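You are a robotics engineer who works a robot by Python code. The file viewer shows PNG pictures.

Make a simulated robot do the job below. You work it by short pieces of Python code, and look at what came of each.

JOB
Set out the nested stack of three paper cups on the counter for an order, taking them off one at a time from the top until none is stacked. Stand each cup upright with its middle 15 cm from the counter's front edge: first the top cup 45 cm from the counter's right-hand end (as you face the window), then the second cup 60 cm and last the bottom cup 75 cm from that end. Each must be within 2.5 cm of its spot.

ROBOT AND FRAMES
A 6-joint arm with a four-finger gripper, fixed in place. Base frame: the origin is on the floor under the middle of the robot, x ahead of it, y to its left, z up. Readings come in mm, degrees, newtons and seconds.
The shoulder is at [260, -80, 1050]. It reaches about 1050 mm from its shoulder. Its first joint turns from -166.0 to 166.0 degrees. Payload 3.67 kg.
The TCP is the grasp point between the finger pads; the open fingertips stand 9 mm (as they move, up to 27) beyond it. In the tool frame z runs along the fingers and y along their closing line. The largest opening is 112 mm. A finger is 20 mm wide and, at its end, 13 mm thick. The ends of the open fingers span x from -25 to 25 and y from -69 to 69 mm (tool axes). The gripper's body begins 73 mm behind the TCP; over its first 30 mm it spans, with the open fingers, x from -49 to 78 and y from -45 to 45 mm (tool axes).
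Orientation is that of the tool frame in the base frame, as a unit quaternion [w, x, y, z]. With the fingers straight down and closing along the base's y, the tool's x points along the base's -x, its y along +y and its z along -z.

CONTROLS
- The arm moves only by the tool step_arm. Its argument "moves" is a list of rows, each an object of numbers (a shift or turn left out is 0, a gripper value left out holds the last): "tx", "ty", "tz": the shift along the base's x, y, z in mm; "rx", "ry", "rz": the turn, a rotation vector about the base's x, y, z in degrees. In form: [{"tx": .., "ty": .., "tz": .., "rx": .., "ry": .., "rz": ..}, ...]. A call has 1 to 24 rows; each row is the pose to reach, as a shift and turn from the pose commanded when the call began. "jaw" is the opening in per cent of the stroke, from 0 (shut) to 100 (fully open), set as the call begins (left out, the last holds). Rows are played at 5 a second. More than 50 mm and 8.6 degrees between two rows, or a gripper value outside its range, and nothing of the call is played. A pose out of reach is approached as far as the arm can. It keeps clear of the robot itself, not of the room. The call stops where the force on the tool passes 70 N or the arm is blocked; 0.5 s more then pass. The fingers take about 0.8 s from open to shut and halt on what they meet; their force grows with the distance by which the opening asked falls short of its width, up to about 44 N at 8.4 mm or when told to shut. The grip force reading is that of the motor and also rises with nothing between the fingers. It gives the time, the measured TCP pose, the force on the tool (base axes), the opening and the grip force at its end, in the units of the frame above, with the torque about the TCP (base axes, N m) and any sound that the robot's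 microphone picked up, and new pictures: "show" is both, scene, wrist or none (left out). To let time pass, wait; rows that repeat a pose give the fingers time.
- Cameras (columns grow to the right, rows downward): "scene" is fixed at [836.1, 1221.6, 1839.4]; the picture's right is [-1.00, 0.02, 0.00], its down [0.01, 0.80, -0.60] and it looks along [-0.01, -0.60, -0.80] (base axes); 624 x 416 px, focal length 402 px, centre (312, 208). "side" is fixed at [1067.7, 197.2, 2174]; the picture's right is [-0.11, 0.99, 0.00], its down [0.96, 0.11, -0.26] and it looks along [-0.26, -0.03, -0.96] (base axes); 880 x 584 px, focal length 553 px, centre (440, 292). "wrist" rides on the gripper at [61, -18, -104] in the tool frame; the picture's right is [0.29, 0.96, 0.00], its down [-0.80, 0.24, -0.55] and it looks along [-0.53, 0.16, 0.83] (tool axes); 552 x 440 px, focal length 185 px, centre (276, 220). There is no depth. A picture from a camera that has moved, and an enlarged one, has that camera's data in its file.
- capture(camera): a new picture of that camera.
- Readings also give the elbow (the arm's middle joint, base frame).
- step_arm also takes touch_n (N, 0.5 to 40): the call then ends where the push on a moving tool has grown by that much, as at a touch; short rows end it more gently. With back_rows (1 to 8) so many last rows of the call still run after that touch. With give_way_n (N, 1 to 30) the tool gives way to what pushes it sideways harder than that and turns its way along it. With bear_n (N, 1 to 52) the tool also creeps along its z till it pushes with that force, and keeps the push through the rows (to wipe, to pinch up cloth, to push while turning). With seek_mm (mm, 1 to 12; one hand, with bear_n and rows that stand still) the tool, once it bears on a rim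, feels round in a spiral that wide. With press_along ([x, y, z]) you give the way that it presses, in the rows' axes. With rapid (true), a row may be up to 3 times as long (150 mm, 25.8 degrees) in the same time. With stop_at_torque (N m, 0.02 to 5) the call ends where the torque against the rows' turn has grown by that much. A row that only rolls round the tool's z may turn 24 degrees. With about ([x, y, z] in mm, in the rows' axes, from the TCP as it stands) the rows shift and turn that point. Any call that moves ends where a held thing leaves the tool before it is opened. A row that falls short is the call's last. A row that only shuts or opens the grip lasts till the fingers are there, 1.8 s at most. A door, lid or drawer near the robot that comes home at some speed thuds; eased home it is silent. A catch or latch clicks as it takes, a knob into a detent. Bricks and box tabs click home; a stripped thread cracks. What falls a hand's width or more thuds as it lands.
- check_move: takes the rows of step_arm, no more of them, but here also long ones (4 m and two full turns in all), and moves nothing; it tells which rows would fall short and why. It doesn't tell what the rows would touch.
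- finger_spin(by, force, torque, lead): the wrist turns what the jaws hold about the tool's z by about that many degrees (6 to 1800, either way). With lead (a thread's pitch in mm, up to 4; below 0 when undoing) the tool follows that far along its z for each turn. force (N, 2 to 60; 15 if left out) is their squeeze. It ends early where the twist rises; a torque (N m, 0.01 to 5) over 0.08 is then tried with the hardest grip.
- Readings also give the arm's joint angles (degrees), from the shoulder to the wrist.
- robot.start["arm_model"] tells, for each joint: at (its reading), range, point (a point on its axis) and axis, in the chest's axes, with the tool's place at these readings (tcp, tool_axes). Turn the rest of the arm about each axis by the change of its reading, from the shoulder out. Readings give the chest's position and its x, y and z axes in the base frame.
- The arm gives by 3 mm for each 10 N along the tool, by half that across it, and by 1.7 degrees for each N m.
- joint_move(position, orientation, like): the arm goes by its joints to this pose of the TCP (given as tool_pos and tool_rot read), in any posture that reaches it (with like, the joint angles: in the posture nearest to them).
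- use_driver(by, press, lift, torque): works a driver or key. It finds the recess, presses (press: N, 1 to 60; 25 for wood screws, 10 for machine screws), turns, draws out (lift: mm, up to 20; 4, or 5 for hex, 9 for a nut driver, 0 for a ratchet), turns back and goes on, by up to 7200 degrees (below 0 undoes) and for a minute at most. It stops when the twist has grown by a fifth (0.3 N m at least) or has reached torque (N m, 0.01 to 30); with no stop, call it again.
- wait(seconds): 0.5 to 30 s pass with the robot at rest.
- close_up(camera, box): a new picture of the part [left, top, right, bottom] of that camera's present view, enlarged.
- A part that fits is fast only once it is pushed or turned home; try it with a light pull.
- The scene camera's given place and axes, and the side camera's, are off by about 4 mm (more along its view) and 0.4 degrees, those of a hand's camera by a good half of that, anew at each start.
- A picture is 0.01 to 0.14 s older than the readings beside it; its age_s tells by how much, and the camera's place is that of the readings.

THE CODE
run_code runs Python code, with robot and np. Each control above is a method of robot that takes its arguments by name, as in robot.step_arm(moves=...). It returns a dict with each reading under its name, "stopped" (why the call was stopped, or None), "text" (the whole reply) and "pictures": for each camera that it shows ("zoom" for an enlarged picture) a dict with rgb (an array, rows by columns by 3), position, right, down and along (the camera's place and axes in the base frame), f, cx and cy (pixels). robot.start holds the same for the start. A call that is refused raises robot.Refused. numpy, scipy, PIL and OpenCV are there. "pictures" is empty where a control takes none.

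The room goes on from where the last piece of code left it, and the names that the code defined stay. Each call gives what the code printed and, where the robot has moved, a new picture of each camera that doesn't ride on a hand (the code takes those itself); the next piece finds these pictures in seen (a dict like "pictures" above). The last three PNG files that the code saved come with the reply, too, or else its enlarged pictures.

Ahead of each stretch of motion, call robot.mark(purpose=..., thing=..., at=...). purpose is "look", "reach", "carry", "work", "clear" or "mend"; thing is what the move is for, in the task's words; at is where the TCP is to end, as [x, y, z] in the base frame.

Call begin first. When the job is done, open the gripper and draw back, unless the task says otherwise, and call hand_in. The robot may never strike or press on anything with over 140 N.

Request:
begin()

```text
The code runs in /workdir/runs/start0.
t: 0.0
tool_pos: [500.8, -209.2, 1160.5]
tool_rot: [0.0, 0.0, 1.0, 0.0]
wrist_force: [1.0, -0.5, -0.4]
torque: [-0.02, -0.02, -0.03]
width: 112.1
grasp_force: 0.0
joint angles: [13.7, -20.3, 0.0, 126.1, 0.0, 74.2, -13.7]
elbow: [151.9, -52.5, 1461.5]
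chest position: [261.3, -0.5, 1049.1]
chest axes: [[1.0, 0.0, -0.0011], [0.0, 1.0, 0.0005], [0.0011, -0.0005, 1.0]]
at 0 s; pictures: scene, side
```

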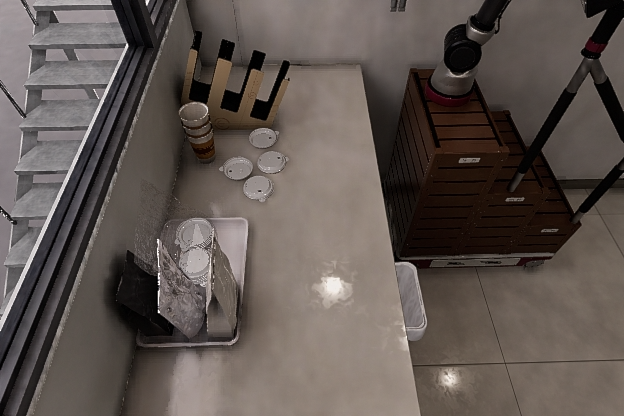

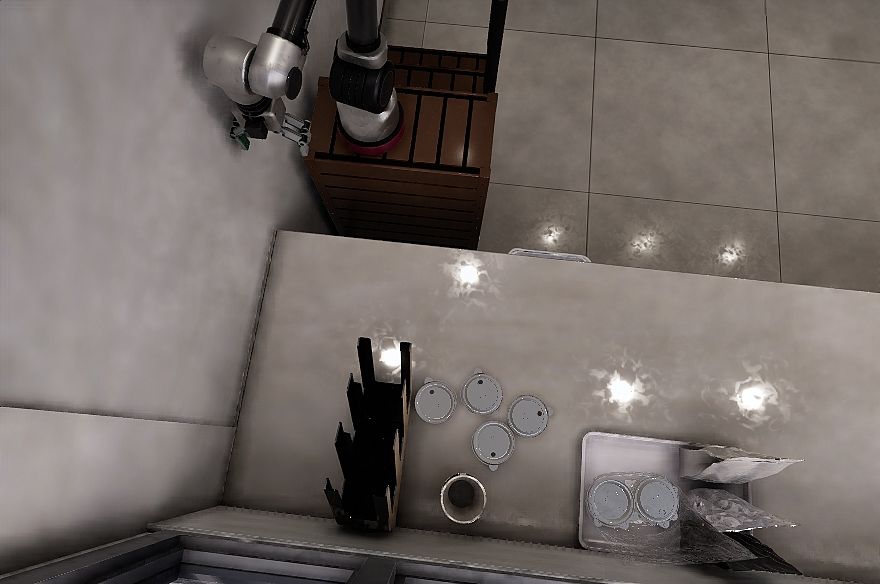

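```python
print(robot.start.keys())
for k,v in robot.start.items():
    if k!='pictures': print(k,v)
for k,p in robot.start['pictures'].items():
    print(k,{a:b for a,b in p.items() if a!='rgb'})
z1=robot.close_up(camera='scene',box=[160,85,280,185])
z2=robot.close_up(camera='side',box=[400,430,540,550])
w=robot.capture(camera='wrist')
from PIL import Image
Image.fromarray(z1['pictures']['zoom']['rgb']).save('a.png')
Image.fromarray(z2['pictures']['zoom']['rgb']).save('b.png')
Image.fromarray(w['pictures']['wrist']['rgb']).save('c.png')
for z in (z1,z2): print({a:(b if a!='rgb' else b.shape) for a,b in z['pictures']['zoom'].items()})
```

```text
dict_keys(['stopped', 'text', 't', 'tool_pos', 'tool_rot', 'wrist_force', 'torque', 'width', 'grasp_force', 'joint angles', 'elbow', 'chest position', 'chest axes', 'pictures', 'arm_model'])
stopped None
text t: 0.0
tool_pos: [500.8, -209.2, 1160.5]
tool_rot: [0.0, 0.0, 1.0, 0.0]
wrist_force: [1.0, -0.5, -0.4]
torque: [-0.02, -0.02, -0.03]
width: 112.1
grasp_force: 0.0
joint angles: [13.7, -20.3, 0.0, 126.1, 0.0, 74.2, -13.7]
elbow: [151.9, -52.5, 1461.5]
chest position: [261.3, -0.5, 1049.1]
chest axes: [[1.0, 0.0, -0.0011], [0.0, 1.0, 0.0005], [0.0011, -0.0005, 1.0]]
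t 0.0
tool_pos [500.8, -209.2, 1160.5]
tool_rot [0.0, 0.0, 1.0, 0.0]
wrist_force [1.0, -0.5, -0.4]
torque [-0.02, -0.02, -0.03]
width 112.1
grasp_force 0.0
joint angles [13.7, -20.3, 0.0, 126.1, 0.0, 74.2, -13.7]
elbow [151.9, -52.5, 1461.5]
chest position [261.3, -0.5, 1049.1]
chest axes [[1.0, 0.0, -0.0011], [0.0, 1.0, 0.0005], [0.0011, -0.0005, 1.0]]
arm_model {'at': [13.72, -20.32, 0.0, 126.09, 0.0, 74.23, -13.72], 'range': [[-164.0, 164.0], [-84.0, 118.0], [0.0, 0.0], [2.0, 147.0], [-164.0, 164.0], [-115.0, 115.0], [-172.0, 172.0]], 'point': [[-1.0, -79.5, -148.9], [-1.2, -79.5, 1.1], [-44.2, -68.9, 120.3], [-108.2, -53.2, 412.5], [14.9, -83.3, 418.5], [237.6, -208.7, 349.3], [237.7, -208.7, 279.3]], 'axis': [[0.0011, -0.0005, -1.0], [0.2372, 0.9715, -0.0002], [0.0, 0.0, 0.0], [0.2372, 0.9715, -0.0002], [0.9352, -0.2284, -0.2706], [0.2372, 0.9715, -0.0003], [0.0011, -0.0006, -1.0]], 'slides': [False, False, False, False, False, False, False], 'tcp': [237.9, -208.8, 112.8], 'tool_axes': [[-1.0, 0.0, -0.0011], [0.0, 1.0, -0.0006], [0.0011, -0.0006, -1.0]]}
scene {'position': array([ 836.1, 1221.6, 1839.4]), 'right': array([-0.9999,  0.0169,  0.    ]), 'down': array([ 0.0135,  0.7991, -0.601 ]), 'along': array([-0.0101, -0.601 , -0.7992]), 'f': 401.8, 'cx': 312.0, 'cy': 208.0, 'age_s': 0.098}
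wrist {'position': array([ 440.7, -228.7, 1264.2]), 'right': array([-0.2872,  0.9579,  0.001 ]), 'down': array([0.7978, 0.2387, 0.5537]), 'along': array([ 0.5301,  0.1598, -0.8327]), 'f': 184.6, 'cx': 276.0, 'cy': 220.0, 'age_s': 0.107}
side {'position': array([1067.7,  197.2, 2174. ]), 'right': array([-0.1134,  0.9936,  0.    ]), 'down': array([ 0.9587,  0.1094, -0.2627]), 'along': array([-0.261 , -0.0298, -0.9649]), 'f': 552.8, 'cx': 440.0, 'cy': 292.0, 'age_s': 0.083}
{'position': array([ 836.1, 1221.6, 1839.4]), 'right': array([-0.9999,  0.0169,  0.    ]), 'down': array([ 0.0135,  0.7991, -0.601 ]), 'along': array([-0.0101, -0.601 , -0.7992]), 'f': 1671.4, 'cx': 694.7, 'cy': 511.7, 'age_s': 0.098, 'rgb': (416, 624, 3)}
{'position': array([1067.7,  197.2, 2174. ]), 'right': array([-0.1134,  0.9936,  0.    ]), 'down': array([ 0.9587,  0.1094, -0.2627]), 'along': array([-0.261 , -0.0298, -0.9649]), 'f': 2690.1, 'cx': 294.0, 'cy': -671.6, 'age_s': 0.083, 'rgb': (584, 880, 3)}
at 0 s; pictures: a.png, b.png, c.png
```

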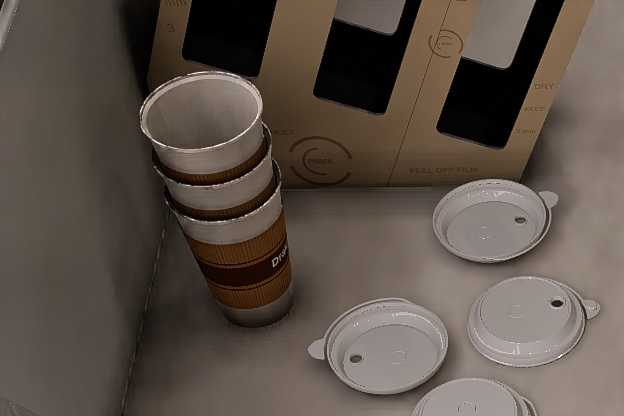

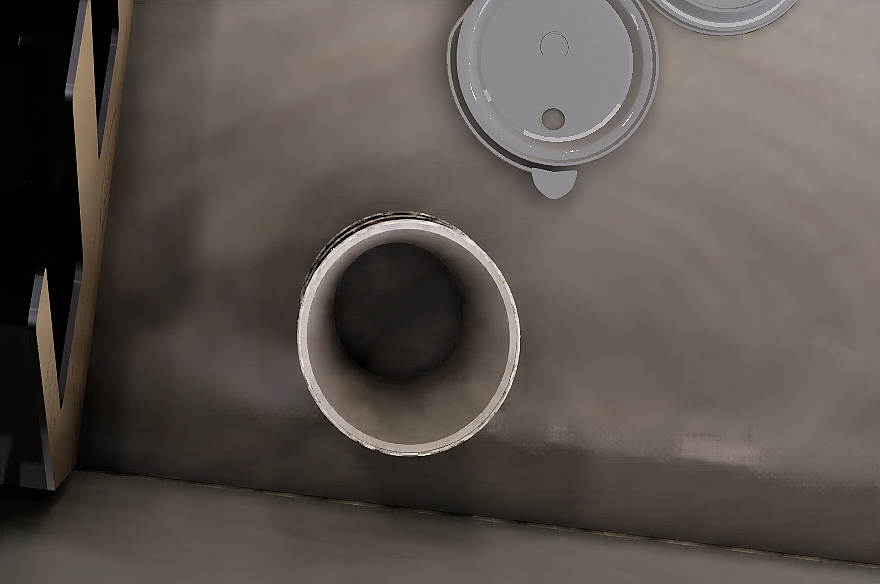

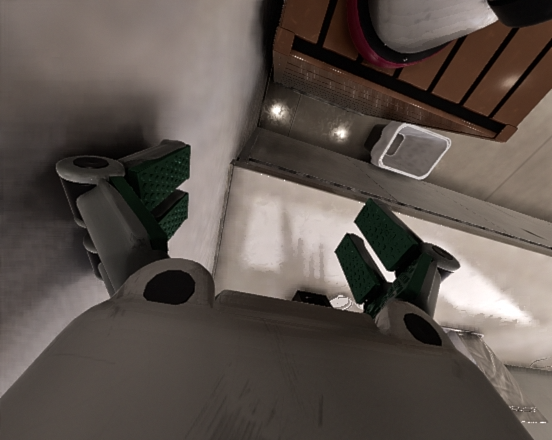

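```python
import cv2
def ray(p,u,v):
    d=np.array(p['along'])+(u-p['cx'])/p['f']*np.array(p['right'])+(v-p['cy'])/p['f']*np.array(p['down'])
    return np.array(p['position'],float),d/np.linalg.norm(d)
def onz(p,u,v,z):
    o,d=ray(p,u,v); return o+d*(z-o[2])/d[2]
def proj(p,X):
    X=np.array(X,float)-p['position']
    zz=X@p['along']
    return np.stack([p['cx']+p['f']*(X@p['right'])/zz,p['cy']+p['f']*(X@p['down'])/zz],-1)
def tri(*obs):
    A=np.zeros((3,3));b=np.zeros(3);rs=[]
    for p,u,v in obs:
        o,d=ray(p,u,v);M=np.eye(3)-np.outer(d,d);A+=M;b+=M@o;rs.append((o,M))
    X=np.linalg.solve(A,b)
    return X,[round(float(np.linalg.norm(M@(X-o))),1) for o,M in rs]
def zoom(cam,box,name=None,gamma=1.0):
    p=robot.close_up(camera=cam,box=box)['pictures']['zoom']
    if name: save(p,name,gamma)
    return p
def save(p,name,gamma=1.0,scale=1):
    im=p['rgb'] if isinstance(p,dict) else p
    im=(255*(im/255.)**gamma).astype(np.uint8)
    if scale!=1: im=cv2.resize(im,None,fx=scale,fy=scale,interpolation=cv2.INTER_CUBIC)
    Image.fromarray(im).save(name)
S=robot.start['pictures']['scene'];D=robot.start['pictures']['side']
Z1=z1['pictures']['zoom'];Z2=z2['pictures']['zoom']
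print(tri((S,360,65),(D,276,230)))
print(tri((Z1,356,358),(Z2,553,119)))
print(tri((Z1,201,111),(Z2,409,337)))
c1=zoom('scene',[320,40,410,100],'a.png',0.8)
c2=zoom('side',[230,200,350,280],'b.png',0.8)
c3=zoom('side',[400,360,565,480],'c.png',0.8)
```

```text
(array([ 601.21496646, -278.18317341,  848.93894058]), [7.5, 7.5])
(array([1084.81373031,  322.52457669,  853.8666261 ]), [4.8, 4.8])
(array([1172.09635138,  255.53655307, 1046.49593408]), [5.3, 5.3])
at 0 s; pictures: a.png, b.png, c.png
```

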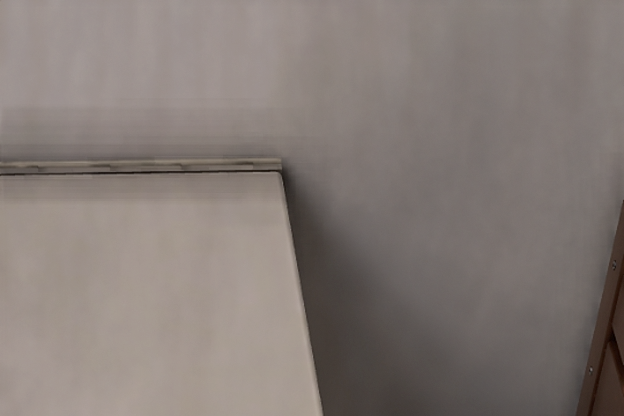

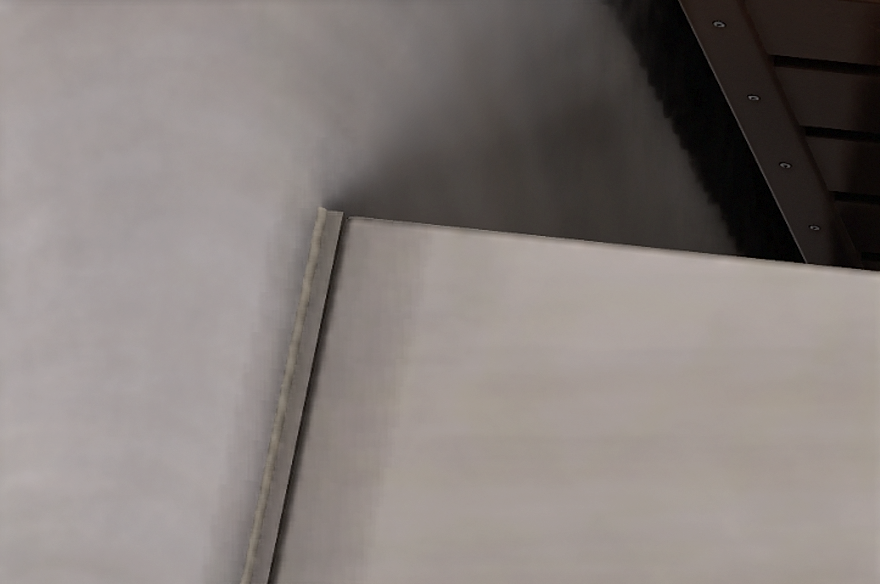

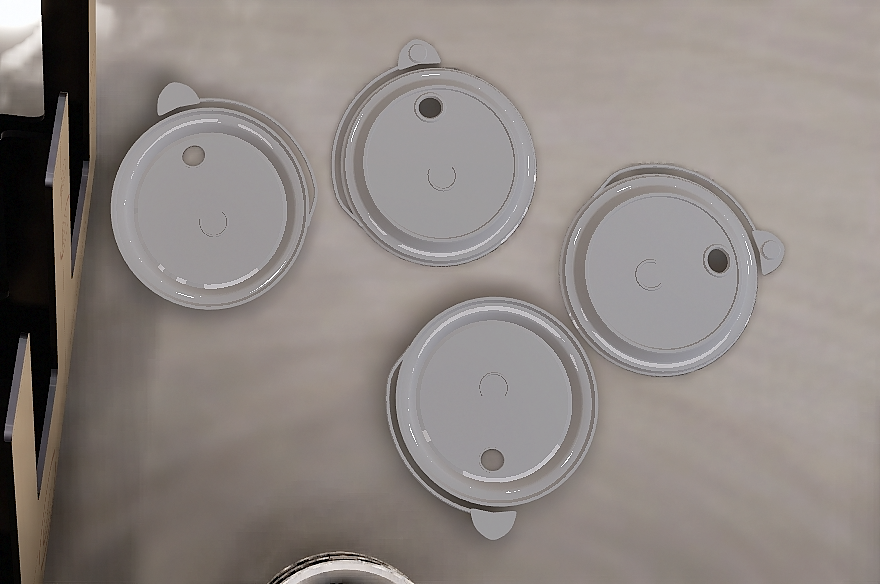

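```python
np.set_printoptions(precision=1,suppress=True)
pairs=[((c1,281,172),(c2,348,216)),((Z1,356,358.5),(c3,492.5,459.5)),((Z1,520,220),(c3,193.5,155)),((Z1,557,303),(c3,429.5,107))]
for a in pairs: print(tri(*a))
W0=w['pictures']['wrist']
for z in (850,):
    for p,pts in ((D,[(277,229),(480,250),(700,274),(879,293)]),(S,[(360,65),(385,215),(420,415)]),(W0,[(233,164),(400,212),(551,257),(216,270)])):
        print([onz(p,u,v,z) for u,v in pts])
e1=zoom('scene',[170,90,230,170],'a.png',0.8)
e2=zoom('side',[200,20,420,170],'b.png',0.7)
e3=zoom('wrist',[200,120,420,290],'c.png',0.8)
```

```text
(array([ 600.3, -273.8,  852.5]), [6.8, 6.8])
(array([1084.8,  322.7,  853.5]), [4.9, 4.9])
(array([961.1, 166.2, 853.8]), [5.9, 5.9])
(array([925.9, 276.7, 866.5]), [5.2, 5.2])
[array([ 590.7, -277.5,  850. ]), array([588.4, 244.5, 850. ]), array([589.3, 798. , 850. ]), array([ 588.6, 1238.8,  850. ])]
[array([ 609. , -271.7,  850. ]), array([602.1, 508. , 850. ]), array([ 593.5, 1056.7,  850. ])]
[array([ 587.6, -284.9,  850. ]), array([587.1, 155. , 850. ]), array([591.5, 711.4, 850. ]), array([ 949.8, -281.4,  850. ])]
at 0 s; pictures: a.png, b.png, c.png
```

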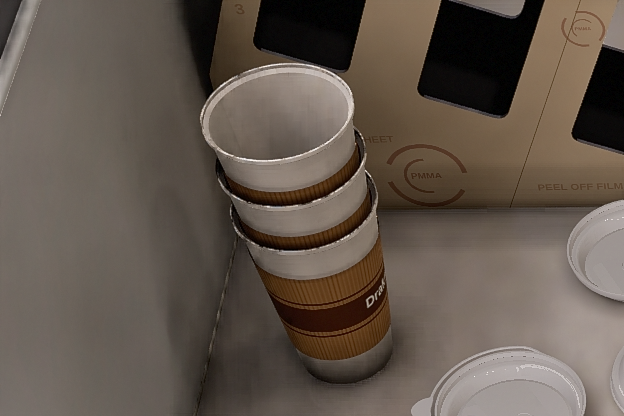

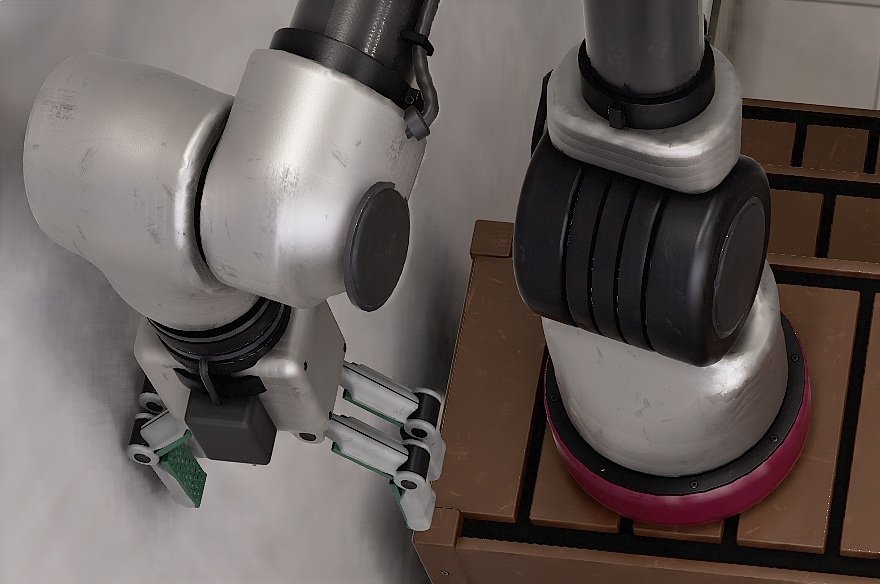

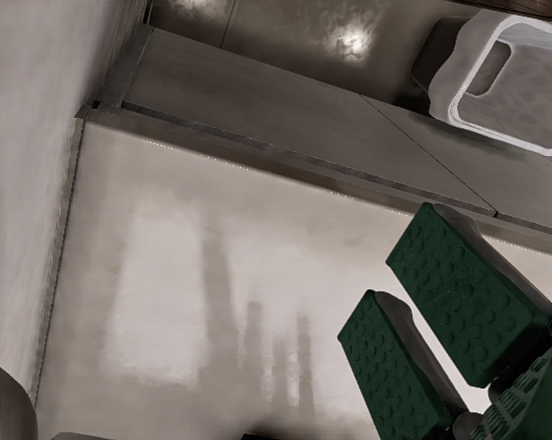

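```python
f1=zoom('scene',[165,20,310,140],'a.png',0.7)
f2=zoom('side',[300,325,440,545],'b.png',0.55)
save(e1,'c.png',0.7,2)
print({a:b for a,b in e1.items() if a!='rgb'})
```

```text
{'position': array([ 836.1, 1221.6, 1839.4]), 'right': array([-1.,  0.,  0.]), 'down': array([ 0. ,  0.8, -0.6]), 'along': array([-0. , -0.6, -0.8]), 'f': 2089.3, 'cx': 894.4, 'cy': 613.6, 'age_s': 0.098}
at 0 s; pictures: a.png, b.png, c.png
```

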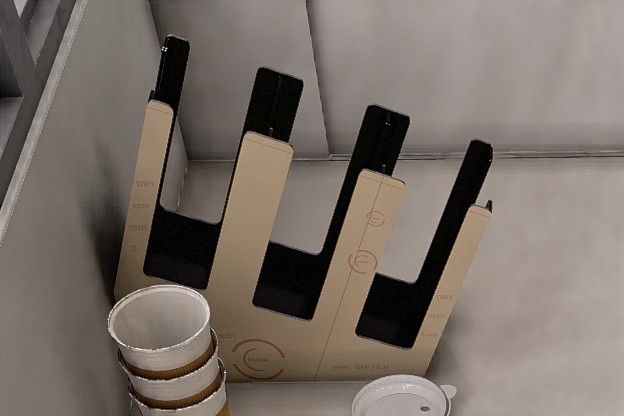

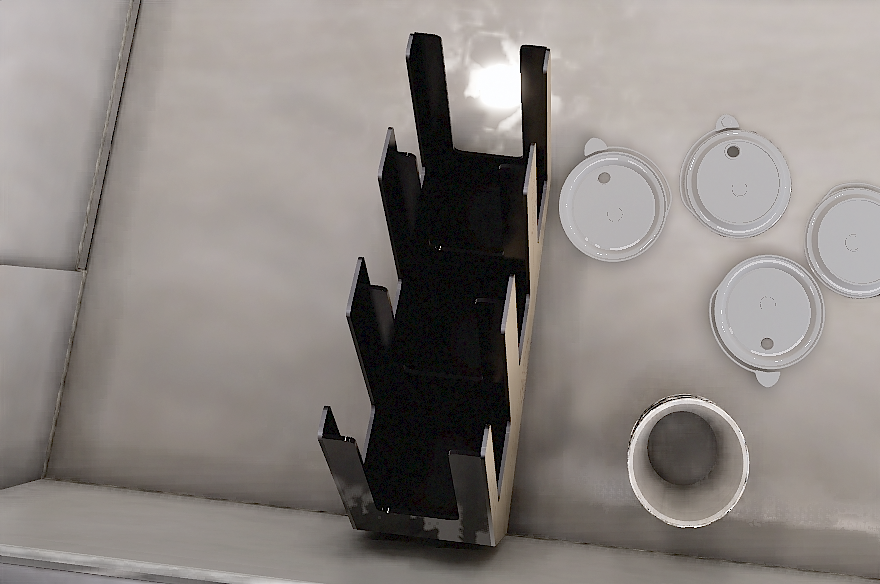

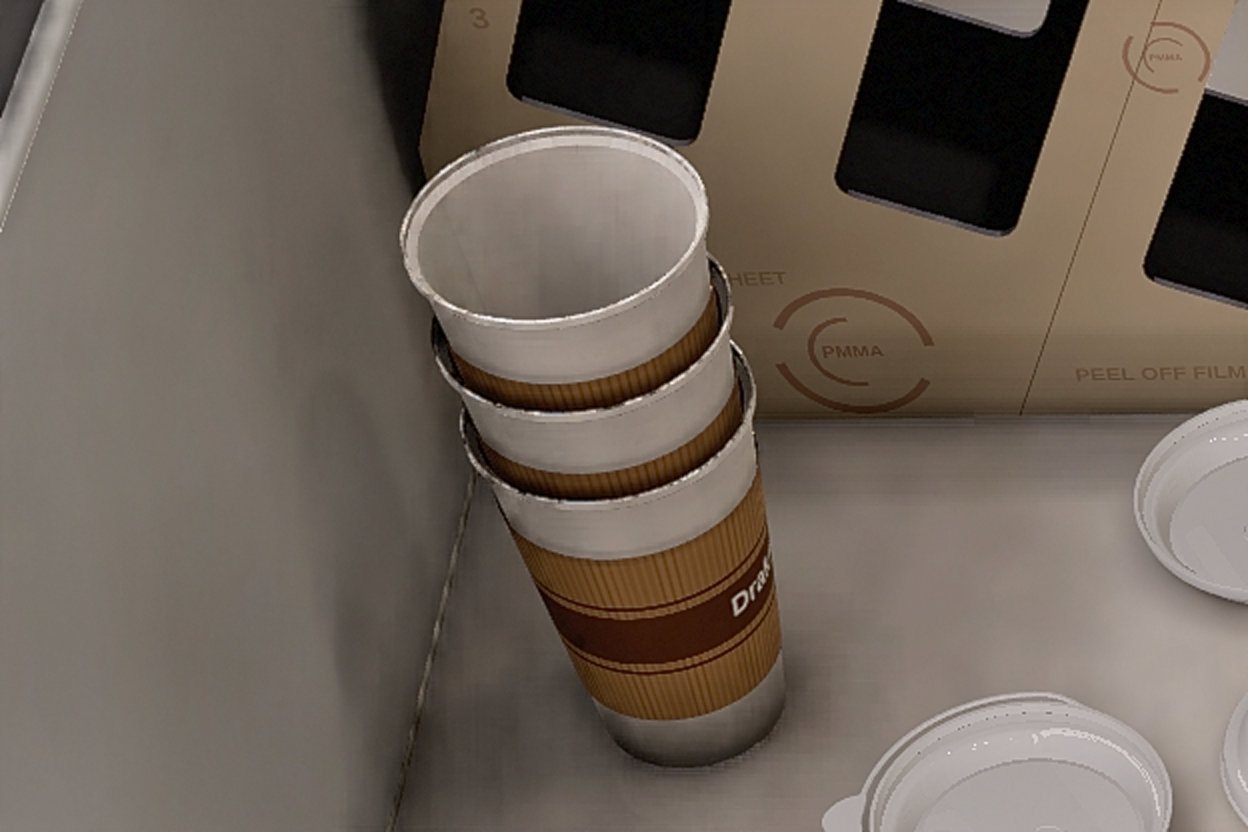

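```python
from scipy.optimize import least_squares
from scipy.spatial.transform import Rotation as Rot
org=[((f1,490,208),(f2,549,50)),((f1,404,181),(f2,535,145)),((f1,362,170),(f2,526,192)),((f1,292,145),(f2,513,277)),((f1,246,132),(f2,503,331)),((f1,173,107),(f2,489,427)),((f1,150,100),(f2,483,455)),((f1,188,162),(f2,47,479))]
for a in org: print(tri(*a))
th=np.linspace(0,2*np.pi,720)
def circ(c,r): return np.c_[c[0]+r*np.cos(th),c[1]+r*np.sin(th),np.full_like(th,c[2])]
def cd(p,c,r,pts):
    q=proj(p,circ(c,r)).astype(np.float32)
    return np.array([cv2.pointPolygonTest(q.reshape(-1,1,2),(float(u),float(v)),True) for u,v in pts])
rim1=np.array([(400,243),(420,187),(480,147),(580,126),(660,141),(709,210),(690,263),(630,305),(530,325),(450,310),(412,277)])/2
rim2=np.array([(432,340),(450,383),(500,412),(560,420),(650,400),(715,352),(733,305)])/2
rim3=np.array([(460,430),(480,475),(530,502),(590,510),(670,492),(735,443),(756,395)])/2
bot=np.array([(615,742),(645,763),(690,768),(740,756),(775,730),(786,700)])/2
rimS=np.array([(297,335),(409,456),(521,338),(409,218),(330,420),(488,421),(488,254)])
def res(x):
    cx,cy,z,r,s,rb,dx=x
    return np.r_[cd(e1,(cx+dx,cy,z),r,rim1),cd(e1,(cx+dx,cy,z-s),r,rim2),cd(e1,(cx+dx,cy,z-2*s),r,rim3),cd(e1,(cx+dx,cy,852.5),rb,bot),cd(Z2,(cx,cy,z),r,rimS)]
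r=least_squares(res,[1168,255,1046,46,30,30,10],diff_step=1e-3)
print(r.x,r.fun)
AM=robot.start['arm_model']
CP=np.array(robot.start['chest position']);CA=np.array(robot.start['chest axes']).T
J=[0,1,3,4,5,6]
def fk(q,pts=False):
    R=np.eye(3);t=np.zeros(3);P=[]
    for i,j in enumerate(J):
        a=np.array(AM['axis'][j]);a/=np.linalg.norm(a);p=np.array(AM['point'][j])
        P.append(CP+CA@(R@p+t))
        Rj=Rot.from_rotvec(a*np.radians(q[i]-AM['at'][j])).as_matrix()
        t=R@(p-Rj@p)+t;R=R@Rj
    pos=CP+CA@(R@np.array(AM['tcp'])+t);Rt=CA@R@np.array(AM['tool_axes']).T
    return (pos,Rt,P) if pts else (pos,Rt)
def ik(pos,R,q0):
    def f(q):
        p,Rt=fk(q);return np.r_[p-pos,300*Rot.from_matrix(Rt@R.T).as_rotvec()]
    s=least_squares(f,q0);return s.x,np.linalg.norm(s.fun)
R0=np.diag([-1.,1,-1])
def ori(yaw,pitch): # pitch: degrees below the horizontal
    return Rot.from_euler('z',yaw,degrees=True).as_matrix()@Rot.from_euler('y',-(90-pitch),degrees=True).as_matrix()@R0
q0=np.array([AM['at'][j] for j in J]);print(fk(q0))
for pitch in (25,35,40,45):
    print('pitch',pitch)
    for pos,yaw in (((1167,255,1058),20),((1167,255,1180),20),((1167,255,995),20),((739,170,995),27),((739,320,995),35),((739,470,995),45)):
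        q,e=ik(np.array(pos,float),ori(yaw,pitch),[-20,50,70,0,0,0]);print(pos,q,round(e,1),fk(q,True)[2][4])
```

```text
(array([ 886.7,  117.5, 1057.5]), [5.3, 5.3])
(array([ 963. ,  118.5, 1087.6]), [5.5, 5.5])
(array([ 999. ,  117.4, 1098.7]), [6.2, 6.2])
(array([1058.5,  117.9, 1124.4]), [5.3, 5.3])
(array([1095.8,  117.2, 1137.2]), [6.3, 6.3])
(array([1154.9,  118. , 1161.9]), [5.2, 5.2])
(array([1172.5,  117.2, 1168.1]), [6.0, 6.0])
(array([1266. , -272.5,  849.5]), [7.3, 7.3])
[1166.5  254.2 1045.3   44.2   35.3   33.    11.4] [ 0.4 -1.6 -0.4 -0.  -0.6 -0.1 -1.7 -0.9  0.3  0.2  1.1  0.5 -0.2 -0.2
 -0.2  0.  -0.1  0.1 -0.7 -1.  -0.2 -0.4  0.1  1.2  0.3  2.  -1.  -1.7
 -2.2 -1.2  2.9 -0.1 -0.   0.2  0.3  0.2  0.9  0.5]
(array([ 499.3, -209.4, 1161.5]), array([[-1., -0.,  0.],
       [ 0.,  1., -0.],
       [ 0., -0., -1.]]))
pitch 25
(1167, 255, 1058) [-23.9  57.9  55.7 -37.8   3.6  39.5] 11.8 [ 975.2  177.4 1165.8]
(1167, 255, 1180) [-25.4  54.8  41.2 -14.7  19.7  16.2] 0.0 [ 965.6  181.6 1279.9]
(1167, 255, 995) [-24.   61.7  53.2  -2.7   0.3   4.4] 19.9 [ 974.6  163.3 1096.3]
(739, 170, 995) [-39.7  18.1 141.7  16.2 -45.5  -6.1] 0.0 [ 548.    72.6 1094.9]
(739, 320, 995) [-51.2  24.8 126.3  24.4 -37.7 -12.7] 0.0 [ 563.4  197.  1094.9]
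(739, 470, 995) [-57.6  33.6 107.7  24.9 -28.  -16.9] 0.0 [ 587.5  318.4 1094.9]
pitch 35
(1167, 255, 1058) [-25.4  61.3  40.6 -11.   23.7  13.2] 0.0 [ 985.   188.7 1193.6]
(1167, 255, 1180) [-25.5  65.7  12.8  -6.4  46.1   7.5] 8.0 [ 977.   186.1 1310.7]
(1167, 255, 995) [-25.3  63.3  46.9 -16.3  15.5  18.8] 0.0 [ 985.   188.7 1130.6]
(739, 170, 995) [-38.6  14.3 136.4  21.4 -26.7 -12.6] 0.0 [ 566.4   82.  1130.6]
(739, 320, 995) [-49.4  22.2 119.8  36.8 -19.9 -26.8] 0.0 [ 580.3  208.8 1130.6]
(739, 470, 995) [-54.4  32.2  98.1  57.2  -9.1 -51.5] 0.0 [ 602.   333.  1130.6]
pitch 40
(1167, 255, 1058) [-25.3  66.3  27.   -6.8  37.    8.9] 0.0 [ 996.8  193.  1210. ]
(1167, 255, 1180) [-25.6  65.1  12.6  -5.9  50.2   7.2] 22.3 [ 974.4  185.5 1318.3]
(1167, 255, 995) [-25.3  66.5  36.5  -8.9  27.4  11.3] 0.0 [ 996.8  193.  1147. ]
(739, 170, 995) [-37.6  13.3 132.5  28.3 -17.2 -20.4] 0.0 [ 577.6   87.7 1147. ]
(739, 320, 995) [-46.4  21.6 114.1  59.7 -10.1 -51.9] 0.0 [ 590.6  216.  1147. ]
(739, 470, 995) [ -43.8   31.8  100.   154.7    2.  -155.5] 0.5 [ 610.4  342.1 1146.8]
pitch 45
(1167, 255, 1058) [-25.3  72.3  12.5  -5.1  49.5   7. ] 9.0 [1000.3  194.5 1220.8]
(1167, 255, 1180) [-25.6  64.6  12.5  -5.4  54.1   6.9] 37.0 [ 972.1  184.9 1324.7]
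(1167, 255, 995) [-25.3  74.9  15.9  -5.3  44.4   7.5] 0.0 [1009.9  197.8 1162.2]
(739, 170, 995) [-33.6  12.9 125.3  56.9  -5.6 -52.1] 0.0 [ 590.    94.  1162.2]
(739, 320, 995) [ -34.9   21.3  113.8  140.9    0.1 -140.9] 0.0 [ 602.   224.1 1162.2]
(739, 470, 995) [ -43.7   31.6  102.9 -171.8   -0.7  170.8] 4.7 [ 617.9  355.7 1163. ]
at 0 s; pictures: none, as the robot has not moved
```

```python
def smin(q):
    p,R=fk(q);Jm=[]
    for i in range(6):
        d=np.zeros(6);d[i]=0.01;p2,R2=fk(q+d)
        Jm.append(np.r_[(p2-p)/400,Rot.from_matrix(R2@R.T).as_rotvec()]/np.radians(0.01))
    return np.linalg.svd(np.array(Jm))[1][-1]*np.sign(np.linalg.det(np.array(Jm)))
print(smin(q0))
for br in ([-30,50,70,-60,-30,60],[-30,50,70,110,30,-110],[-30,50,70,-110,30,110]):
  for pitch in (10,18,25):
    print('pitch',pitch,br)
    q=np.array(br,float)
    for pos,yaw in (((1167,255,1058),5),((1167,255,1170),5),((1167,255,990),5),((739,170,990),5),((739,320,990),10),((739,470,990),10)):
        q,e=ik(np.array(pos,float),ori(yaw,pitch),q);P=fk(q,True)[2];print(pos,q,round(e,1),P[4],P[2],round(smin(q),3))
```

```text
0.3527075642217801
pitch 10 [-30, 50, 70, -60, -30, 60]
(1167, 255, 1058) [ -20.7   58.7   64.2 -144.2   27.1  150.1] 0.0 [ 935.   234.7 1099.1] [ 618.6   55.5 1236. ] 0.203
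(1167, 255, 1170) [ -21.7   52.6   61.1 -127.9   21.1  132.8] 0.0 [ 935.   234.7 1211.1] [ 595.6   53.9 1275.9] 0.14
(1167, 255, 990) [ -20.4   63.9   63.7 -149.3   30.9  155.7] 0.0 [ 935.   234.7 1031.1] [ 633.4   59.2 1200.8] 0.234
(739, 170, 990) [ -32.5   28.8  148.1 -152.2   77.3  178.5] 0.0 [ 507.   149.7 1031.1] [ 461.7   48.6 1402.6] 0.361
(739, 320, 990) [ -48.4   33.9  133.5 -139.5   70.3  171.8] 0.0 [ 509.6  279.6 1031.1] [ 439.4  121.8 1379.6] 0.402
(739, 470, 990) [ -60.1   43.3  111.9 -123.6   65.   159.2] 0.0 [ 509.6  429.6 1031.1] [ 419.7  197.2 1331.5] 0.396
pitch 18 [-30, 50, 70, -60, -30, 60]
(1167, 255, 1058) [ -22.7   60.    41.2  113.6  -18.4 -109. ] 0.0 [ 942.9  235.4 1131. ] [ 617.5   69.5 1227.2] -0.113
(1167, 255, 1170) [ -20.8   56.1   34.6  138.9  -23.2 -136.2] 0.0 [ 942.9  235.4 1243. ] [ 610.    53.2 1253.2] -0.142
(1167, 255, 990) [-24.1  64.4  42.2  97.4 -18.3 -91.6] 0.0 [ 942.9  235.4 1063. ] [ 624.9   83.4 1197.3] -0.103
(739, 170, 990) [-49.2  24.9 133.4  52.  -57.4 -17.8] 0.0 [ 514.9  150.4 1063. ] [ 400.6   83.  1417.7] -0.307
(739, 320, 990) [-58.5  31.6 115.6  63.1 -53.  -30.6] 0.0 [ 517.5  280.9 1063. ] [ 393.8  138.5 1390.5] -0.313
(739, 470, 990) [-64.5  42.1  90.5  79.3 -52.  -49.5] 0.0 [ 517.5  430.9 1063. ] [ 395.1  203.5 1338. ] -0.318
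pitch 25 [-30, 50, 70, -60, -30, 60]
(1167, 255, 1058) [-23.8  57.7  60.8 -97.6  17.2 106.2] 0.0 [ 953.5  236.3 1158. ] [ 607.7   73.6 1242.6] 0.089
(1167, 255, 1170) [-27.4  55.7  46.7 -56.1  24.6  63.4] 0.0 [ 953.5  236.3 1270. ] [ 591.2   91.8 1255.8] 0.084
(1167, 255, 990) [ -22.2   61.8   62.1 -116.3   17.4  124.8] 0.0 [ 953.5  236.3 1090. ] [ 623.5   68.6 1215.3] 0.11
(739, 170, 990) [ -31.4   19.8  145.9 -149.4   52.4  172. ] 0.0 [ 525.5  151.4 1090. ] [ 414.7   14.3 1435.7] 0.304
(739, 320, 990) [ -47.6   27.2  131.8 -133.3   49.3  163.3] 0.0 [ 527.9  282.8 1090. ] [ 415.1   89.5 1408.8] 0.312
(739, 470, 990) [ -59.9   38.3  110.5 -112.1   48.4  148.1] 0.0 [ 527.9  432.8 1090. ] [ 407.9  174.6 1358. ] 0.301
pitch 10 [-30, 50, 70, 110, 30, -110]
(1167, 255, 1058) [-26.1  60.5  44.7  78.3 -21.2 -73.7] 0.0 [ 935.   234.7 1099. ] [ 609.3   90.9 1224.1] -0.111
(1167, 255, 1170) [ -23.2   55.1   38.6  110.1  -19.1 -107.9] 0.0 [ 935.   234.7 1211. ] [ 600.8   65.9 1260. ] -0.109
(1167, 255, 990) [-27.2  65.5  46.   65.2 -24.2 -59. ] 0.0 [ 935.   234.7 1031. ] [ 617.9  104.2 1189.7] -0.126
(739, 170, 990) [-50.7  30.1 134.8  48.7 -69.7 -11.5] 0.0 [ 507.   149.7 1031. ] [ 416.7  111.2 1397. ] -0.352
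(739, 320, 990) [-60.1  35.4 117.1  57.6 -63.5 -23.4] 0.0 [ 509.6  279.5 1031. ] [ 398.8  161.1 1372.8] -0.367
(739, 470, 990) [-66.2  44.9  91.9  71.1 -59.9 -41.1] 0.0 [ 509.6  429.5 1031. ] [ 392.5  219.8 1322.2] -0.358
pitch 18 [-30, 50, 70, 110, 30, -110]
(1167, 255, 1058) [ -22.7   60.    41.2  113.6  -18.4 -109. ] 0.0 [ 942.9  235.4 1131. ] [ 617.5   69.5 1227.2] -0.113
(1167, 255, 1170) [ -20.8   56.1   34.6  138.9  -23.2 -136.2] 0.0 [ 942.9  235.4 1243. ] [ 610.    53.2 1253.2] -0.142
(1167, 255, 990) [-24.1  64.4  42.2  97.4 -18.3 -91.6] 0.0 [ 942.9  235.4 1063. ] [ 624.9   83.4 1197.3] -0.103
(739, 170, 990) [-49.2  24.9 133.4  52.  -57.4 -17.8] 0.0 [ 514.9  150.4 1063. ] [ 400.6   83.  1417.7] -0.307
(739, 320, 990) [-58.5  31.6 115.6  63.1 -53.  -30.6] 0.0 [ 517.5  280.9 1063. ] [ 393.8  138.5 1390.5] -0.313
(739, 470, 990) [-64.5  42.1  90.5  79.3 -52.  -49.5] 0.0 [ 517.5  430.9 1063. ] [ 395.1  203.5 1338. ] -0.318
pitch 25 [-30, 50, 70, 110, 30, -110]
(1167, 255, 1058) [ -20.6   60.8   38.2  139.   -21.8 -134.4] 0.0 [ 953.5  236.4 1157.9] [ 624.9   57.2 1221.9] -0.147
(1167, 255, 1170) [ -19.8   59.4   26.3  154.5  -32.6 -151.7] 0.0 [ 953.5  236.4 1269.9] [ 622.6   50.8 1231.6] -0.123
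(1167, 255, 990) [ -21.4   64.5   39.7  127.5  -18.8 -122. ] 0.0 [ 953.4  236.4 1089.9] [ 632.6   65.8 1196.4] -0.125
(739, 170, 990) [-47.2  21.2 131.1  56.9 -46.7 -25.5] 0.0 [ 525.5  151.3 1089.9] [ 389.6   60.  1431. ] -0.26
(739, 320, 990) [-56.5  28.8 113.4  70.4 -44.3 -39.6] 0.0 [ 527.9  282.7 1089.9] [ 392.3  119.8 1402.3] -0.267
(739, 470, 990) [-62.6  40.1  88.8  88.7 -46.1 -59.1] 0.0 [ 527.9  432.8 1089.9] [ 400.1  189.9 1348.5] -0.29
pitch 10 [-30, 50, 70, -110, 30, 110]
(1167, 255, 1058) [ -20.7   58.7   64.2 -144.2   27.1  150.1] 0.0 [ 935.   234.7 1099.1] [ 618.6   55.5 1236. ] 0.203
(1167, 255, 1170) [ -21.7   52.6   61.1 -127.9   21.1  132.8] 0.0 [ 935.   234.7 1211.1] [ 595.6   53.9 1275.9] 0.14
(1167, 255, 990) [ -20.4   63.9   63.7 -149.3   30.9  155.7] 0.0 [ 935.   234.7 1031.1] [ 633.4   59.2 1200.8] 0.234
(739, 170, 990) [ -32.5   28.8  148.1 -152.2   77.3  178.5] 0.0 [ 507.   149.7 1031.1] [ 461.7   48.6 1402.6] 0.361
(739, 320, 990) [ -48.4   33.9  133.5 -139.5   70.3  171.8] 0.0 [ 509.6  279.6 1031.1] [ 439.4  121.8 1379.6] 0.402
(739, 470, 990) [ -60.1   43.3  111.9 -123.6   65.   159.2] 0.0 [ 509.6  429.6 1031.1] [ 419.7  197.2 1331.5] 0.396
pitch 18 [-30, 50, 70, -110, 30, 110]
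(1167, 255, 1058) [ -21.6   57.7   63.4 -126.9   19.9  133.9] 0.0 [ 942.9  235.4 1131.1] [ 613.    60.1 1243.2] 0.136
(1167, 255, 1170) [-24.3  52.8  58.  -95.3  18.4 101.7] 0.0 [ 942.9  235.4 1243.1] [ 590.    69.1 1274.7] 0.09
(1167, 255, 990) [ -20.9   62.3   63.3 -137.2   22.6  144.5] 0.0 [ 942.9  235.4 1063.1] [ 628.2   60.9 1211.5] 0.165
(739, 170, 990) [ -32.    23.6  147.3 -151.3   63.9  175.4] 0.0 [ 514.9  150.4 1063.1] [ 435.1   29.3 1422.8] 0.338
(739, 320, 990) [ -48.    30.1  132.9 -136.9   59.   167.9] 0.0 [ 517.5  281.  1063.1] [ 425.4  103.6 1397.1] 0.358
(739, 470, 990) [ -60.    40.4  111.5 -118.4   55.9  154.2] 0.0 [ 517.5  431.  1063.1] [ 412.8  184.3 1347.3] 0.347
pitch 25 [-30, 50, 70, -110, 30, 110]
(1167, 255, 1058) [-23.8  57.7  60.8 -97.6  17.2 106.2] 0.0 [ 953.5  236.3 1158. ] [ 607.7   73.6 1242.6] 0.089
(1167, 255, 1170) [-27.4  55.7  46.7 -56.1  24.6  63.4] 0.0 [ 953.5  236.3 1270. ] [ 591.2   91.8 1255.8] 0.084
(1167, 255, 990) [ -22.2   61.8   62.1 -116.3   17.4  124.8] 0.0 [ 953.5  236.3 1090. ] [ 623.5   68.6 1215.3] 0.11
(739, 170, 990) [ -31.4   19.8  145.9 -149.4   52.4  172. ] 0.0 [ 525.5  151.4 1090. ] [ 414.7   14.3 1435.7] 0.304
(739, 320, 990) [ -47.6   27.2  131.8 -133.3   49.3  163.3] 0.0 [ 527.9  282.8 1090. ] [ 415.1   89.5 1408.8] 0.312
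(739, 470, 990) [ -59.9   38.3  110.5 -112.1   48.4  148.1] 0.0 [ 527.9  432.8 1090. ] [ 407.9  174.6 1358. ] 0.301
at 0 s; pictures: none, as the robot has not moved
```

```python
for pitch in (0,5,8):
    print('pitch',pitch)
    q=np.array([-28,55,55,30,-30,-30.])
    for pos,yaw in (((1070,234,1063),12),((1167,255,1055),12),((1167,255,1165),12),((1167,255,985),12),((739,170,985),25),((739,320,985),12),((739,470,985),12)):
        q,e=ik(np.array(pos,float),ori(yaw,pitch),q);P=fk(q,True)[2];print(pos,q,round(e,1),P[4],P[2],round(smin(q),3))
qa,_=ik(np.array([1040,228,1066.]),ori(12,5),[-28,55,55,30,-30,-30.])
print(qa)
for s in np.linspace(0,1,11):
    p,R,P=fk(q0+s*(qa-q0),True)
    print(round(s,1),p,'knuckle',p+R@[0,-82,-35],'wrist',P[4],'z',np.round(R[:,2]*10))
g1=zoom('wrist',[30,100,250,290],'a.png',0.6)
g2=zoom('wrist',[300,170,490,340],'b.png',0.6)
g3=zoom('side',[215,85,335,165],'c.png',0.6)
```

```text
pitch 0
(1070, 234, 1063) [-30.2  48.3  82.6  26.6 -44.1 -19.8] 0.0 [ 838.7  184.8 1063. ] [ 556.9   92.4 1302.4] -0.301
(1167, 255, 1055) [-27.5  61.5  54.5  32.3 -30.  -28.7] 0.0 [ 935.7  205.8 1055. ] [ 607.7  100.9 1217. ] -0.187
(1167, 255, 1165) [-26.5  54.6  48.8  48.2 -19.6 -46.5] 0.0 [ 935.7  205.8 1164.9] [ 590.2   84.8 1263. ] -0.107
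(1167, 255, 985) [-27.7  67.4  54.2  28.2 -35.  -23.7] 0.0 [935.7 205.8 985. ] [ 620.5  109.1 1175.9] -0.219
(739, 170, 985) [-42.1  37.6 144.4  17.1 -92.    0.6] 0.0 [524.7  70.  985. ] [ 475.9  114.8 1361.5] -0.374
(739, 320, 985) [-60.7  41.3 118.6  50.5 -76.8 -15.4] 0.0 [507.7 270.8 985. ] [ 411.9  190.1 1342.5] -0.428
(739, 470, 985) [-67.1  49.2  93.8  60.9 -69.8 -31.8] 0.0 [507.7 420.8 984.9] [ 395.   239.8 1297.1] -0.407
pitch 5
(1070, 234, 1063) [-29.9  46.6  81.5  30.6 -37.  -23.7] 0.0 [ 839.6  185.  1083.6] [ 551.1   87.5 1312.2] -0.25
(1167, 255, 1055) [-27.   60.2  52.5  41.4 -22.9 -37.8] 0.0 [ 936.5  206.  1075.6] [ 605.9   95.9 1226. ] -0.133
(1167, 255, 1165) [-24.3  53.9  44.6  74.7 -12.8 -73.2] 0.0 [ 936.5  206.  1185.5] [ 593.8   71.  1267.6] -0.064
(1167, 255, 985) [-27.4  65.8  53.4  34.  -28.2 -29.3] 0.0 [ 936.6  206.  1005.6] [ 618.1  105.5 1187.6] -0.174
(739, 170, 985) [-42.   33.6 144.9  17.1 -83.6  -0.4] 0.0 [ 525.5   70.4 1005.6] [ 459.4   99.6 1381. ] -0.361
(739, 320, 985) [-60.3  38.4 118.7  52.3 -70.2 -18. ] 0.0 [ 508.6  271.  1005.6] [ 406.   176.2 1357.5] -0.398
(739, 470, 985) [-66.7  46.9  93.7  64.4 -64.4 -35. ] 0.0 [ 508.5  421.  1005.6] [ 393.6  229.7 1310.4] -0.381
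pitch 8
(1070, 234, 1063) [-29.7  45.8  80.5  34.  -32.5 -27.1] 0.0 [ 840.9  185.3 1095.9] [ 548.4   84.4 1317.1] -0.217
(1167, 255, 1055) [-26.3  59.6  50.5  50.7 -18.4 -47.2] 0.0 [ 937.9  206.3 1087.9] [ 606.2   91.1 1230. ] -0.099
(1167, 255, 1165) [-22.1  53.7  42.9  98.6 -10.1 -97.3] 0.0 [ 937.9  206.3 1197.9] [ 598.7   57.5 1269. ] -0.06
(1167, 255, 985) [-27.1  65.   52.3  39.3 -23.9 -34.7] 0.0 [ 937.9  206.3 1017.9] [ 617.4  102.5 1193.2] -0.141
(739, 170, 985) [-41.9  31.3 144.9  17.1 -78.3  -1.1] 0.0 [ 526.8   71.  1017.9] [ 449.4   90.1 1391.7] -0.354
(739, 320, 985) [-60.   36.8 118.5  53.6 -66.2 -19.9] 0.0 [ 509.9  271.3 1017.9] [ 402.9  167.7 1365.9] -0.379
(739, 470, 985) [-66.3  45.7  93.5  66.7 -61.1 -37.3] 0.0 [ 509.9  421.3 1017.9] [ 393.3  223.5 1317.8] -0.365
[-30.9  43.2  88.4  29.9 -40.3 -22. ]
0.0 [ 499.3 -209.4 1161.5] knuckle [ 499.3 -291.4 1196.5] wrist [ 499.3 -209.4 1398. ] z [  0.  -0. -10.]
0.1 [ 587.8 -192.  1154.1] knuckle [ 588.2 -274.6 1187.9] wrist [ 549.9 -197.  1387.5] z [  2.   0. -10.]
0.2 [ 673.4 -164.2 1147.8] knuckle [ 673.4 -247.4 1179.8] wrist [ 599.6 -177.3 1372.1] z [ 3.  1. -9.]
0.3 [ 753.7 -127.3 1142.1] knuckle [ 752.9 -211.4 1171.9] wrist [ 646.8 -150.4 1351.8] z [ 5.  1. -9.]
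0.4 [ 826.7  -83.4 1136.3] knuckle [ 824.5 -168.3 1163.4] wrist [ 690.3 -116.6 1326.7] z [ 6.  1. -8.]
0.5 [ 890.7  -34.2 1129.9] knuckle [ 886.8 -120.  1153.8] wrist [ 728.8  -76.6 1296.9] z [ 7.  2. -7.]
0.6 [ 944.4   18.4 1122. ] knuckle [ 938.4  -68.2 1142.3] wrist [ 760.9  -31.3 1262.6] z [ 8.  2. -6.]
0.7 [ 986.9   72.5 1112.1] knuckle [ 978.3  -14.7 1128.5] wrist [ 785.8   18.2 1224.1] z [ 9.  2. -5.]
0.8 [1017.2  126.5 1099.7] knuckle [1006.    38.9 1111.8] wrist [ 802.5   70.8 1181.7] z [ 9.  2. -3.]
0.9 [1035.   178.8 1084.4] knuckle [1020.9   91.1 1092. ] wrist [ 810.5  124.9 1135.7] z [ 9.  2. -2.]
1.0 [1040.  228. 1066.] knuckle [1022.9  140.5 1069.1] wrist [ 809.6  179.  1086.6] z [10.  2. -1.]
at 0 s; pictures: a.png, b.png, c.png
```

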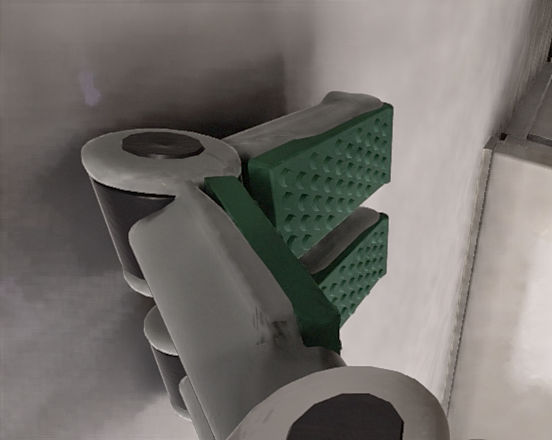

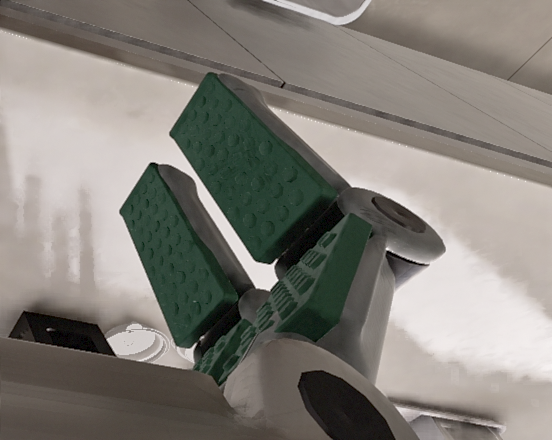

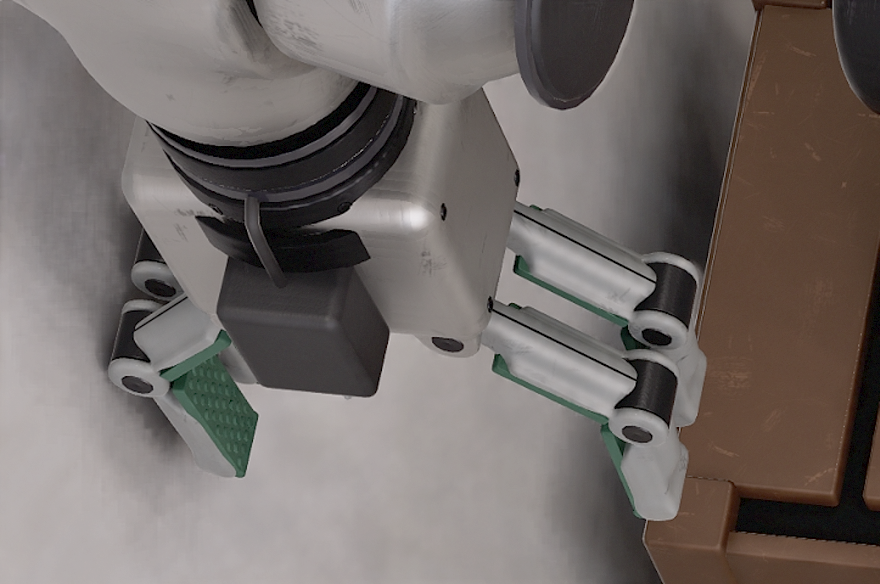

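```python
def body(q,held=False):
    p,R,P=fk(q,True);Sp=[]
    for sx in(-15,15):
        for sy in(-1,1):
            for y,z in((62,0),(65,-18),(71,-35),(52,-55)): Sp.append((p+R@[sx,sy*y,z],12))
    for x in(-35,0,35,64):
        for y in(-32,32):
            for z in(-86,-115,-140): Sp.append((p+R@[x,y,z],15))
    for z in(-170,-205,-237,-260): Sp.append((p+R@[0,0,z],55))
    a=P[4]-P[3]
    q2=np.array(q,float);q2[3]+=180;e=(fk(q2,True)[2][4]+P[4])/2
    Sp.append((e,68))
    for s in np.linspace(0,1,9): Sp.append((P[3]+s*(e-P[3]),48))
    if held:
        for x,r in((30,44),(65,40),(100,37)): Sp.append((p+R@[x,0,0],r))
    return Sp
def d_org(c):
    xs=np.linspace(872,1200,42);top=1060+(xs-880)*0.39
    return np.min(np.sqrt((c[0]-xs)**2+max(0,c[1]-122,-10-c[1])**2+np.maximum(0,c[2]-top)**2))
def d_cup(c,xy,top=975): return np.hypot(max(0,np.hypot(c[0]-xy[0],c[1]-xy[1])-45),max(0,c[2]-top))
def clear(q,cups=(),held=False):
    B=body(q,held)
    return [round(min(d_org(c)-r for c,r in B)),round(min(c[1]+290-r for c,r in B))]+[round(min(d_cup(c,k)-r for c,r in B)) for k in cups]
RG=ori(12,0)
for tgt in ([820,215,1085],[860,230,1085],[880,240,1100]):
    qa,e=ik(np.array(tgt,float),RG,[-40,30,120,30,-60,-20.]);print(tgt,qa,e)
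    print([clear(q0+s*(qa-q0)) for s in np.linspace(0,1,15)])
print(ik(np.array([739,170,985.]),RG,qa))
print(Rot.from_matrix(RG).as_quat()[[3,0,1,2]].tolist())
```

```text
[820, 215, 1085] [-44.6  26.2 124.5  36.3 -65.6 -16.8] 3.8646407355360925e-13
[[385, -2], [327, 16], [271, 40], [218, 68], [171, 101], [134, 127], [104, 155], [65, 185], [37, 216], [20, 247], [10, 276], [6, 302], [8, 329], [17, 357], [40, 384]]
[860, 230, 1085] [-42.5  29.4 117.6  35.  -62.  -18.2] 4.0182569950069124e-13
[[385, -2], [327, 14], [269, 37], [215, 65], [165, 96], [125, 124], [95, 152], [63, 182], [25, 214], [12, 247], [4, 279], [-1, 306], [-3, 334], [10, 363], [34, 393]]
[880, 240, 1100] [-41.7  29.4 113.4  35.6 -58.4 -20.6] 4.024336470751256e-13
[[385, -2], [327, 14], [270, 36], [215, 64], [166, 95], [126, 123], [97, 151], [64, 182], [32, 214], [21, 248], [14, 278], [9, 305], [6, 334], [22, 363], [39, 393]]
(array([-49. ,  37.9, 138.5,  37. , -87.1,  -2.2]), np.float64(1.4902110074941238e-12))
[0.7032331762534041, -0.07391278520356673, 0.7032331762534043, 0.0739127852035667]
at 0 s; pictures: none, as the robot has not moved
```

```python
for tgt in ([760,190,1120],[780,200,1140],[740,190,1130],[800,205,1150]):
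    qa,e=ik(np.array(tgt,float),RG,[-40,30,120,30,-60,-20.]);print(tgt,qa,e)
    print([clear(q0+s*(qa-q0))[0] for s in np.linspace(0,1,15)])
    q=qa;o=[]
    for s in np.linspace(0,1,8):
        q,e=ik(np.array(tgt)+s*(np.array([1069,233,1055])-tgt),RG,q);o.append(clear(q)[0])
    print(o)
q,e=ik(np.array([1167,254,1055]),RG,q);print(clear(q))
```

```text
[760, 190, 1120] [-48.1  16.2 133.3  40.3 -65.8 -19.2] 2.169919167573924e-10
[385, 330, 277, 230, 189, 159, 122, 90, 73, 66, 61, 62, 69, 81, 98]
[98, 57, 25, 9, 4, 10, 16, 13]
[780, 200, 1140] [-46.8  15.3 129.1  40.5 -61.5 -22.2] 1.4069832817479873e-10
[385, 331, 279, 231, 191, 160, 124, 94, 75, 65, 61, 62, 68, 78, 94]
[94, 59, 36, 18, 8, 13, 17, 13]
[740, 190, 1130] [-50.4  13.3 134.9  42.9 -65.7 -21. ] 2.382792129646525e-13
[385, 330, 279, 232, 194, 163, 124, 97, 84, 79, 76, 79, 88, 102, 121]
[121, 75, 37, 18, 4, 10, 16, 13]
[800, 205, 1150] [-45.2  15.8 125.7  39.9 -58.7 -23.5] 4.147520212801967e-11
[385, 331, 279, 231, 190, 159, 125, 96, 73, 64, 61, 62, 67, 75, 88]
[88, 61, 39, 20, 10, 14, 18, 13]
[23, 400]
at 0 s; pictures: none, as the robot has not moved
```

```python
RG=ori(0,0)
tgt=np.array([790,245,1120.])
qa,e=ik(tgt,RG,[-40,30,120,30,-60,-20.]);print(qa,e)
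print([clear(q0+s*(qa-q0)) for s in np.linspace(0,1,15)])
q=qa
for pos in ((900,254,1080),(1069,254,1055),(1167,254,1055),(1167,254,1165),(1167,254,985),(739,170,985),(739,320,985),(739,470,985),(739,470,1100)):
    q,e=ik(np.array(pos,float),RG,q);print(pos,q,round(e,2),round(smin(q),3),clear(q,[(739,170),(739,320)]))
print(Rot.from_matrix(RG).as_quat()[[3,0,1,2]].tolist())
```

```text
[-52.5  24.1 115.9  59.5 -67.  -33.6] 3.0833054320035966e-13
[[385, -2], [322, 23], [263, 56], [212, 87], [172, 114], [127, 145], [92, 179], [67, 215], [56, 243], [50, 268], [48, 295], [48, 324], [57, 354], [75, 384], [101, 414]]
(900, 254, 1080) [-44.2  36.  102.1  52.6 -61.4 -32. ] 0.0 -0.369 [50, 435, 27, 26]
(1069, 254, 1055) [-34.1  52.1  72.6  50.  -47.1 -39.1] 0.0 -0.283 [49, 432, 48, 40]
(1167, 254, 1055) [-29.2  64.4  44.9  59.4 -34.5 -54.3] 0.0 -0.173 [49, 419, 109, 102]
(1167, 254, 1165) [-27.8  57.7  40.1  75.5 -28.8 -73.5] 0.0 -0.138 [49, 397, 183, 178]
(1167, 254, 985) [-29.6  70.2  44.4  53.7 -37.8 -47.1] 0.0 -0.186 [49, 428, 86, 81]
(739, 170, 985) [-52.7  38.4 131.5  53.1 -83.9  -8.1] 0.0 -0.41 [121, 377, 5, 29]
(739, 320, 985) [-62.4  43.2 110.4  64.9 -78.1 -23.7] 0.0 -0.447 [178, 524, 29, 5]
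(739, 470, 985) [-68.1  52.6  84.   73.7 -75.1 -41.3] 0.0 -0.41 [303, 601, 175, 29]
(739, 470, 1100) [-67.7  41.5  84.2  76.6 -72.1 -52.2] 0.0 -0.401 [305, 562, 205, 103]
[0.7071067811865475, 0.0, 0.7071067811865477, 0.0]
at 0 s; pictures: none, as the robot has not moved
```

```python
robot.mark(purpose='reach',thing='top cup',at=[1167,254,1055])
QG=[0.70710678,0,0.70710678,0]
r=robot.joint_move(position=tgt.tolist(),orientation=QG,like=[qa[0],qa[1],0,qa[2],qa[3],qa[4],qa[5]])
print(r['text'])
W1=robot.capture(camera='wrist')['pictures']['wrist'];save(W1,'a.png',0.7,2)
print(proj(W1,[1167,254,1045]))
```

```text
t: 4.1
tool_pos: [790.3, 245.4, 1119.1]
tool_rot: [0.707, 0.0, 0.707, 0.001]
wrist_force: [-0.9, 0.0, -0.5]
torque: [-0.02, 0.0, 0.03]
width: 112.1
grasp_force: 0.0
joint angles: [-52.5, 23.8, 0.0, 116.2, 59.6, -67.0, -33.6]
elbow: [384.2, 83.8, 1422.7]
chest position: [261.3, -0.3, 1049.6]
chest axes: [[1.0, 0.0, -0.0014], [0.0, 1.0, -0.0005], [0.0014, 0.0005, 1.0]]
[290.2  94.4]
at 4 s; pictures: scene, side, a.png
```

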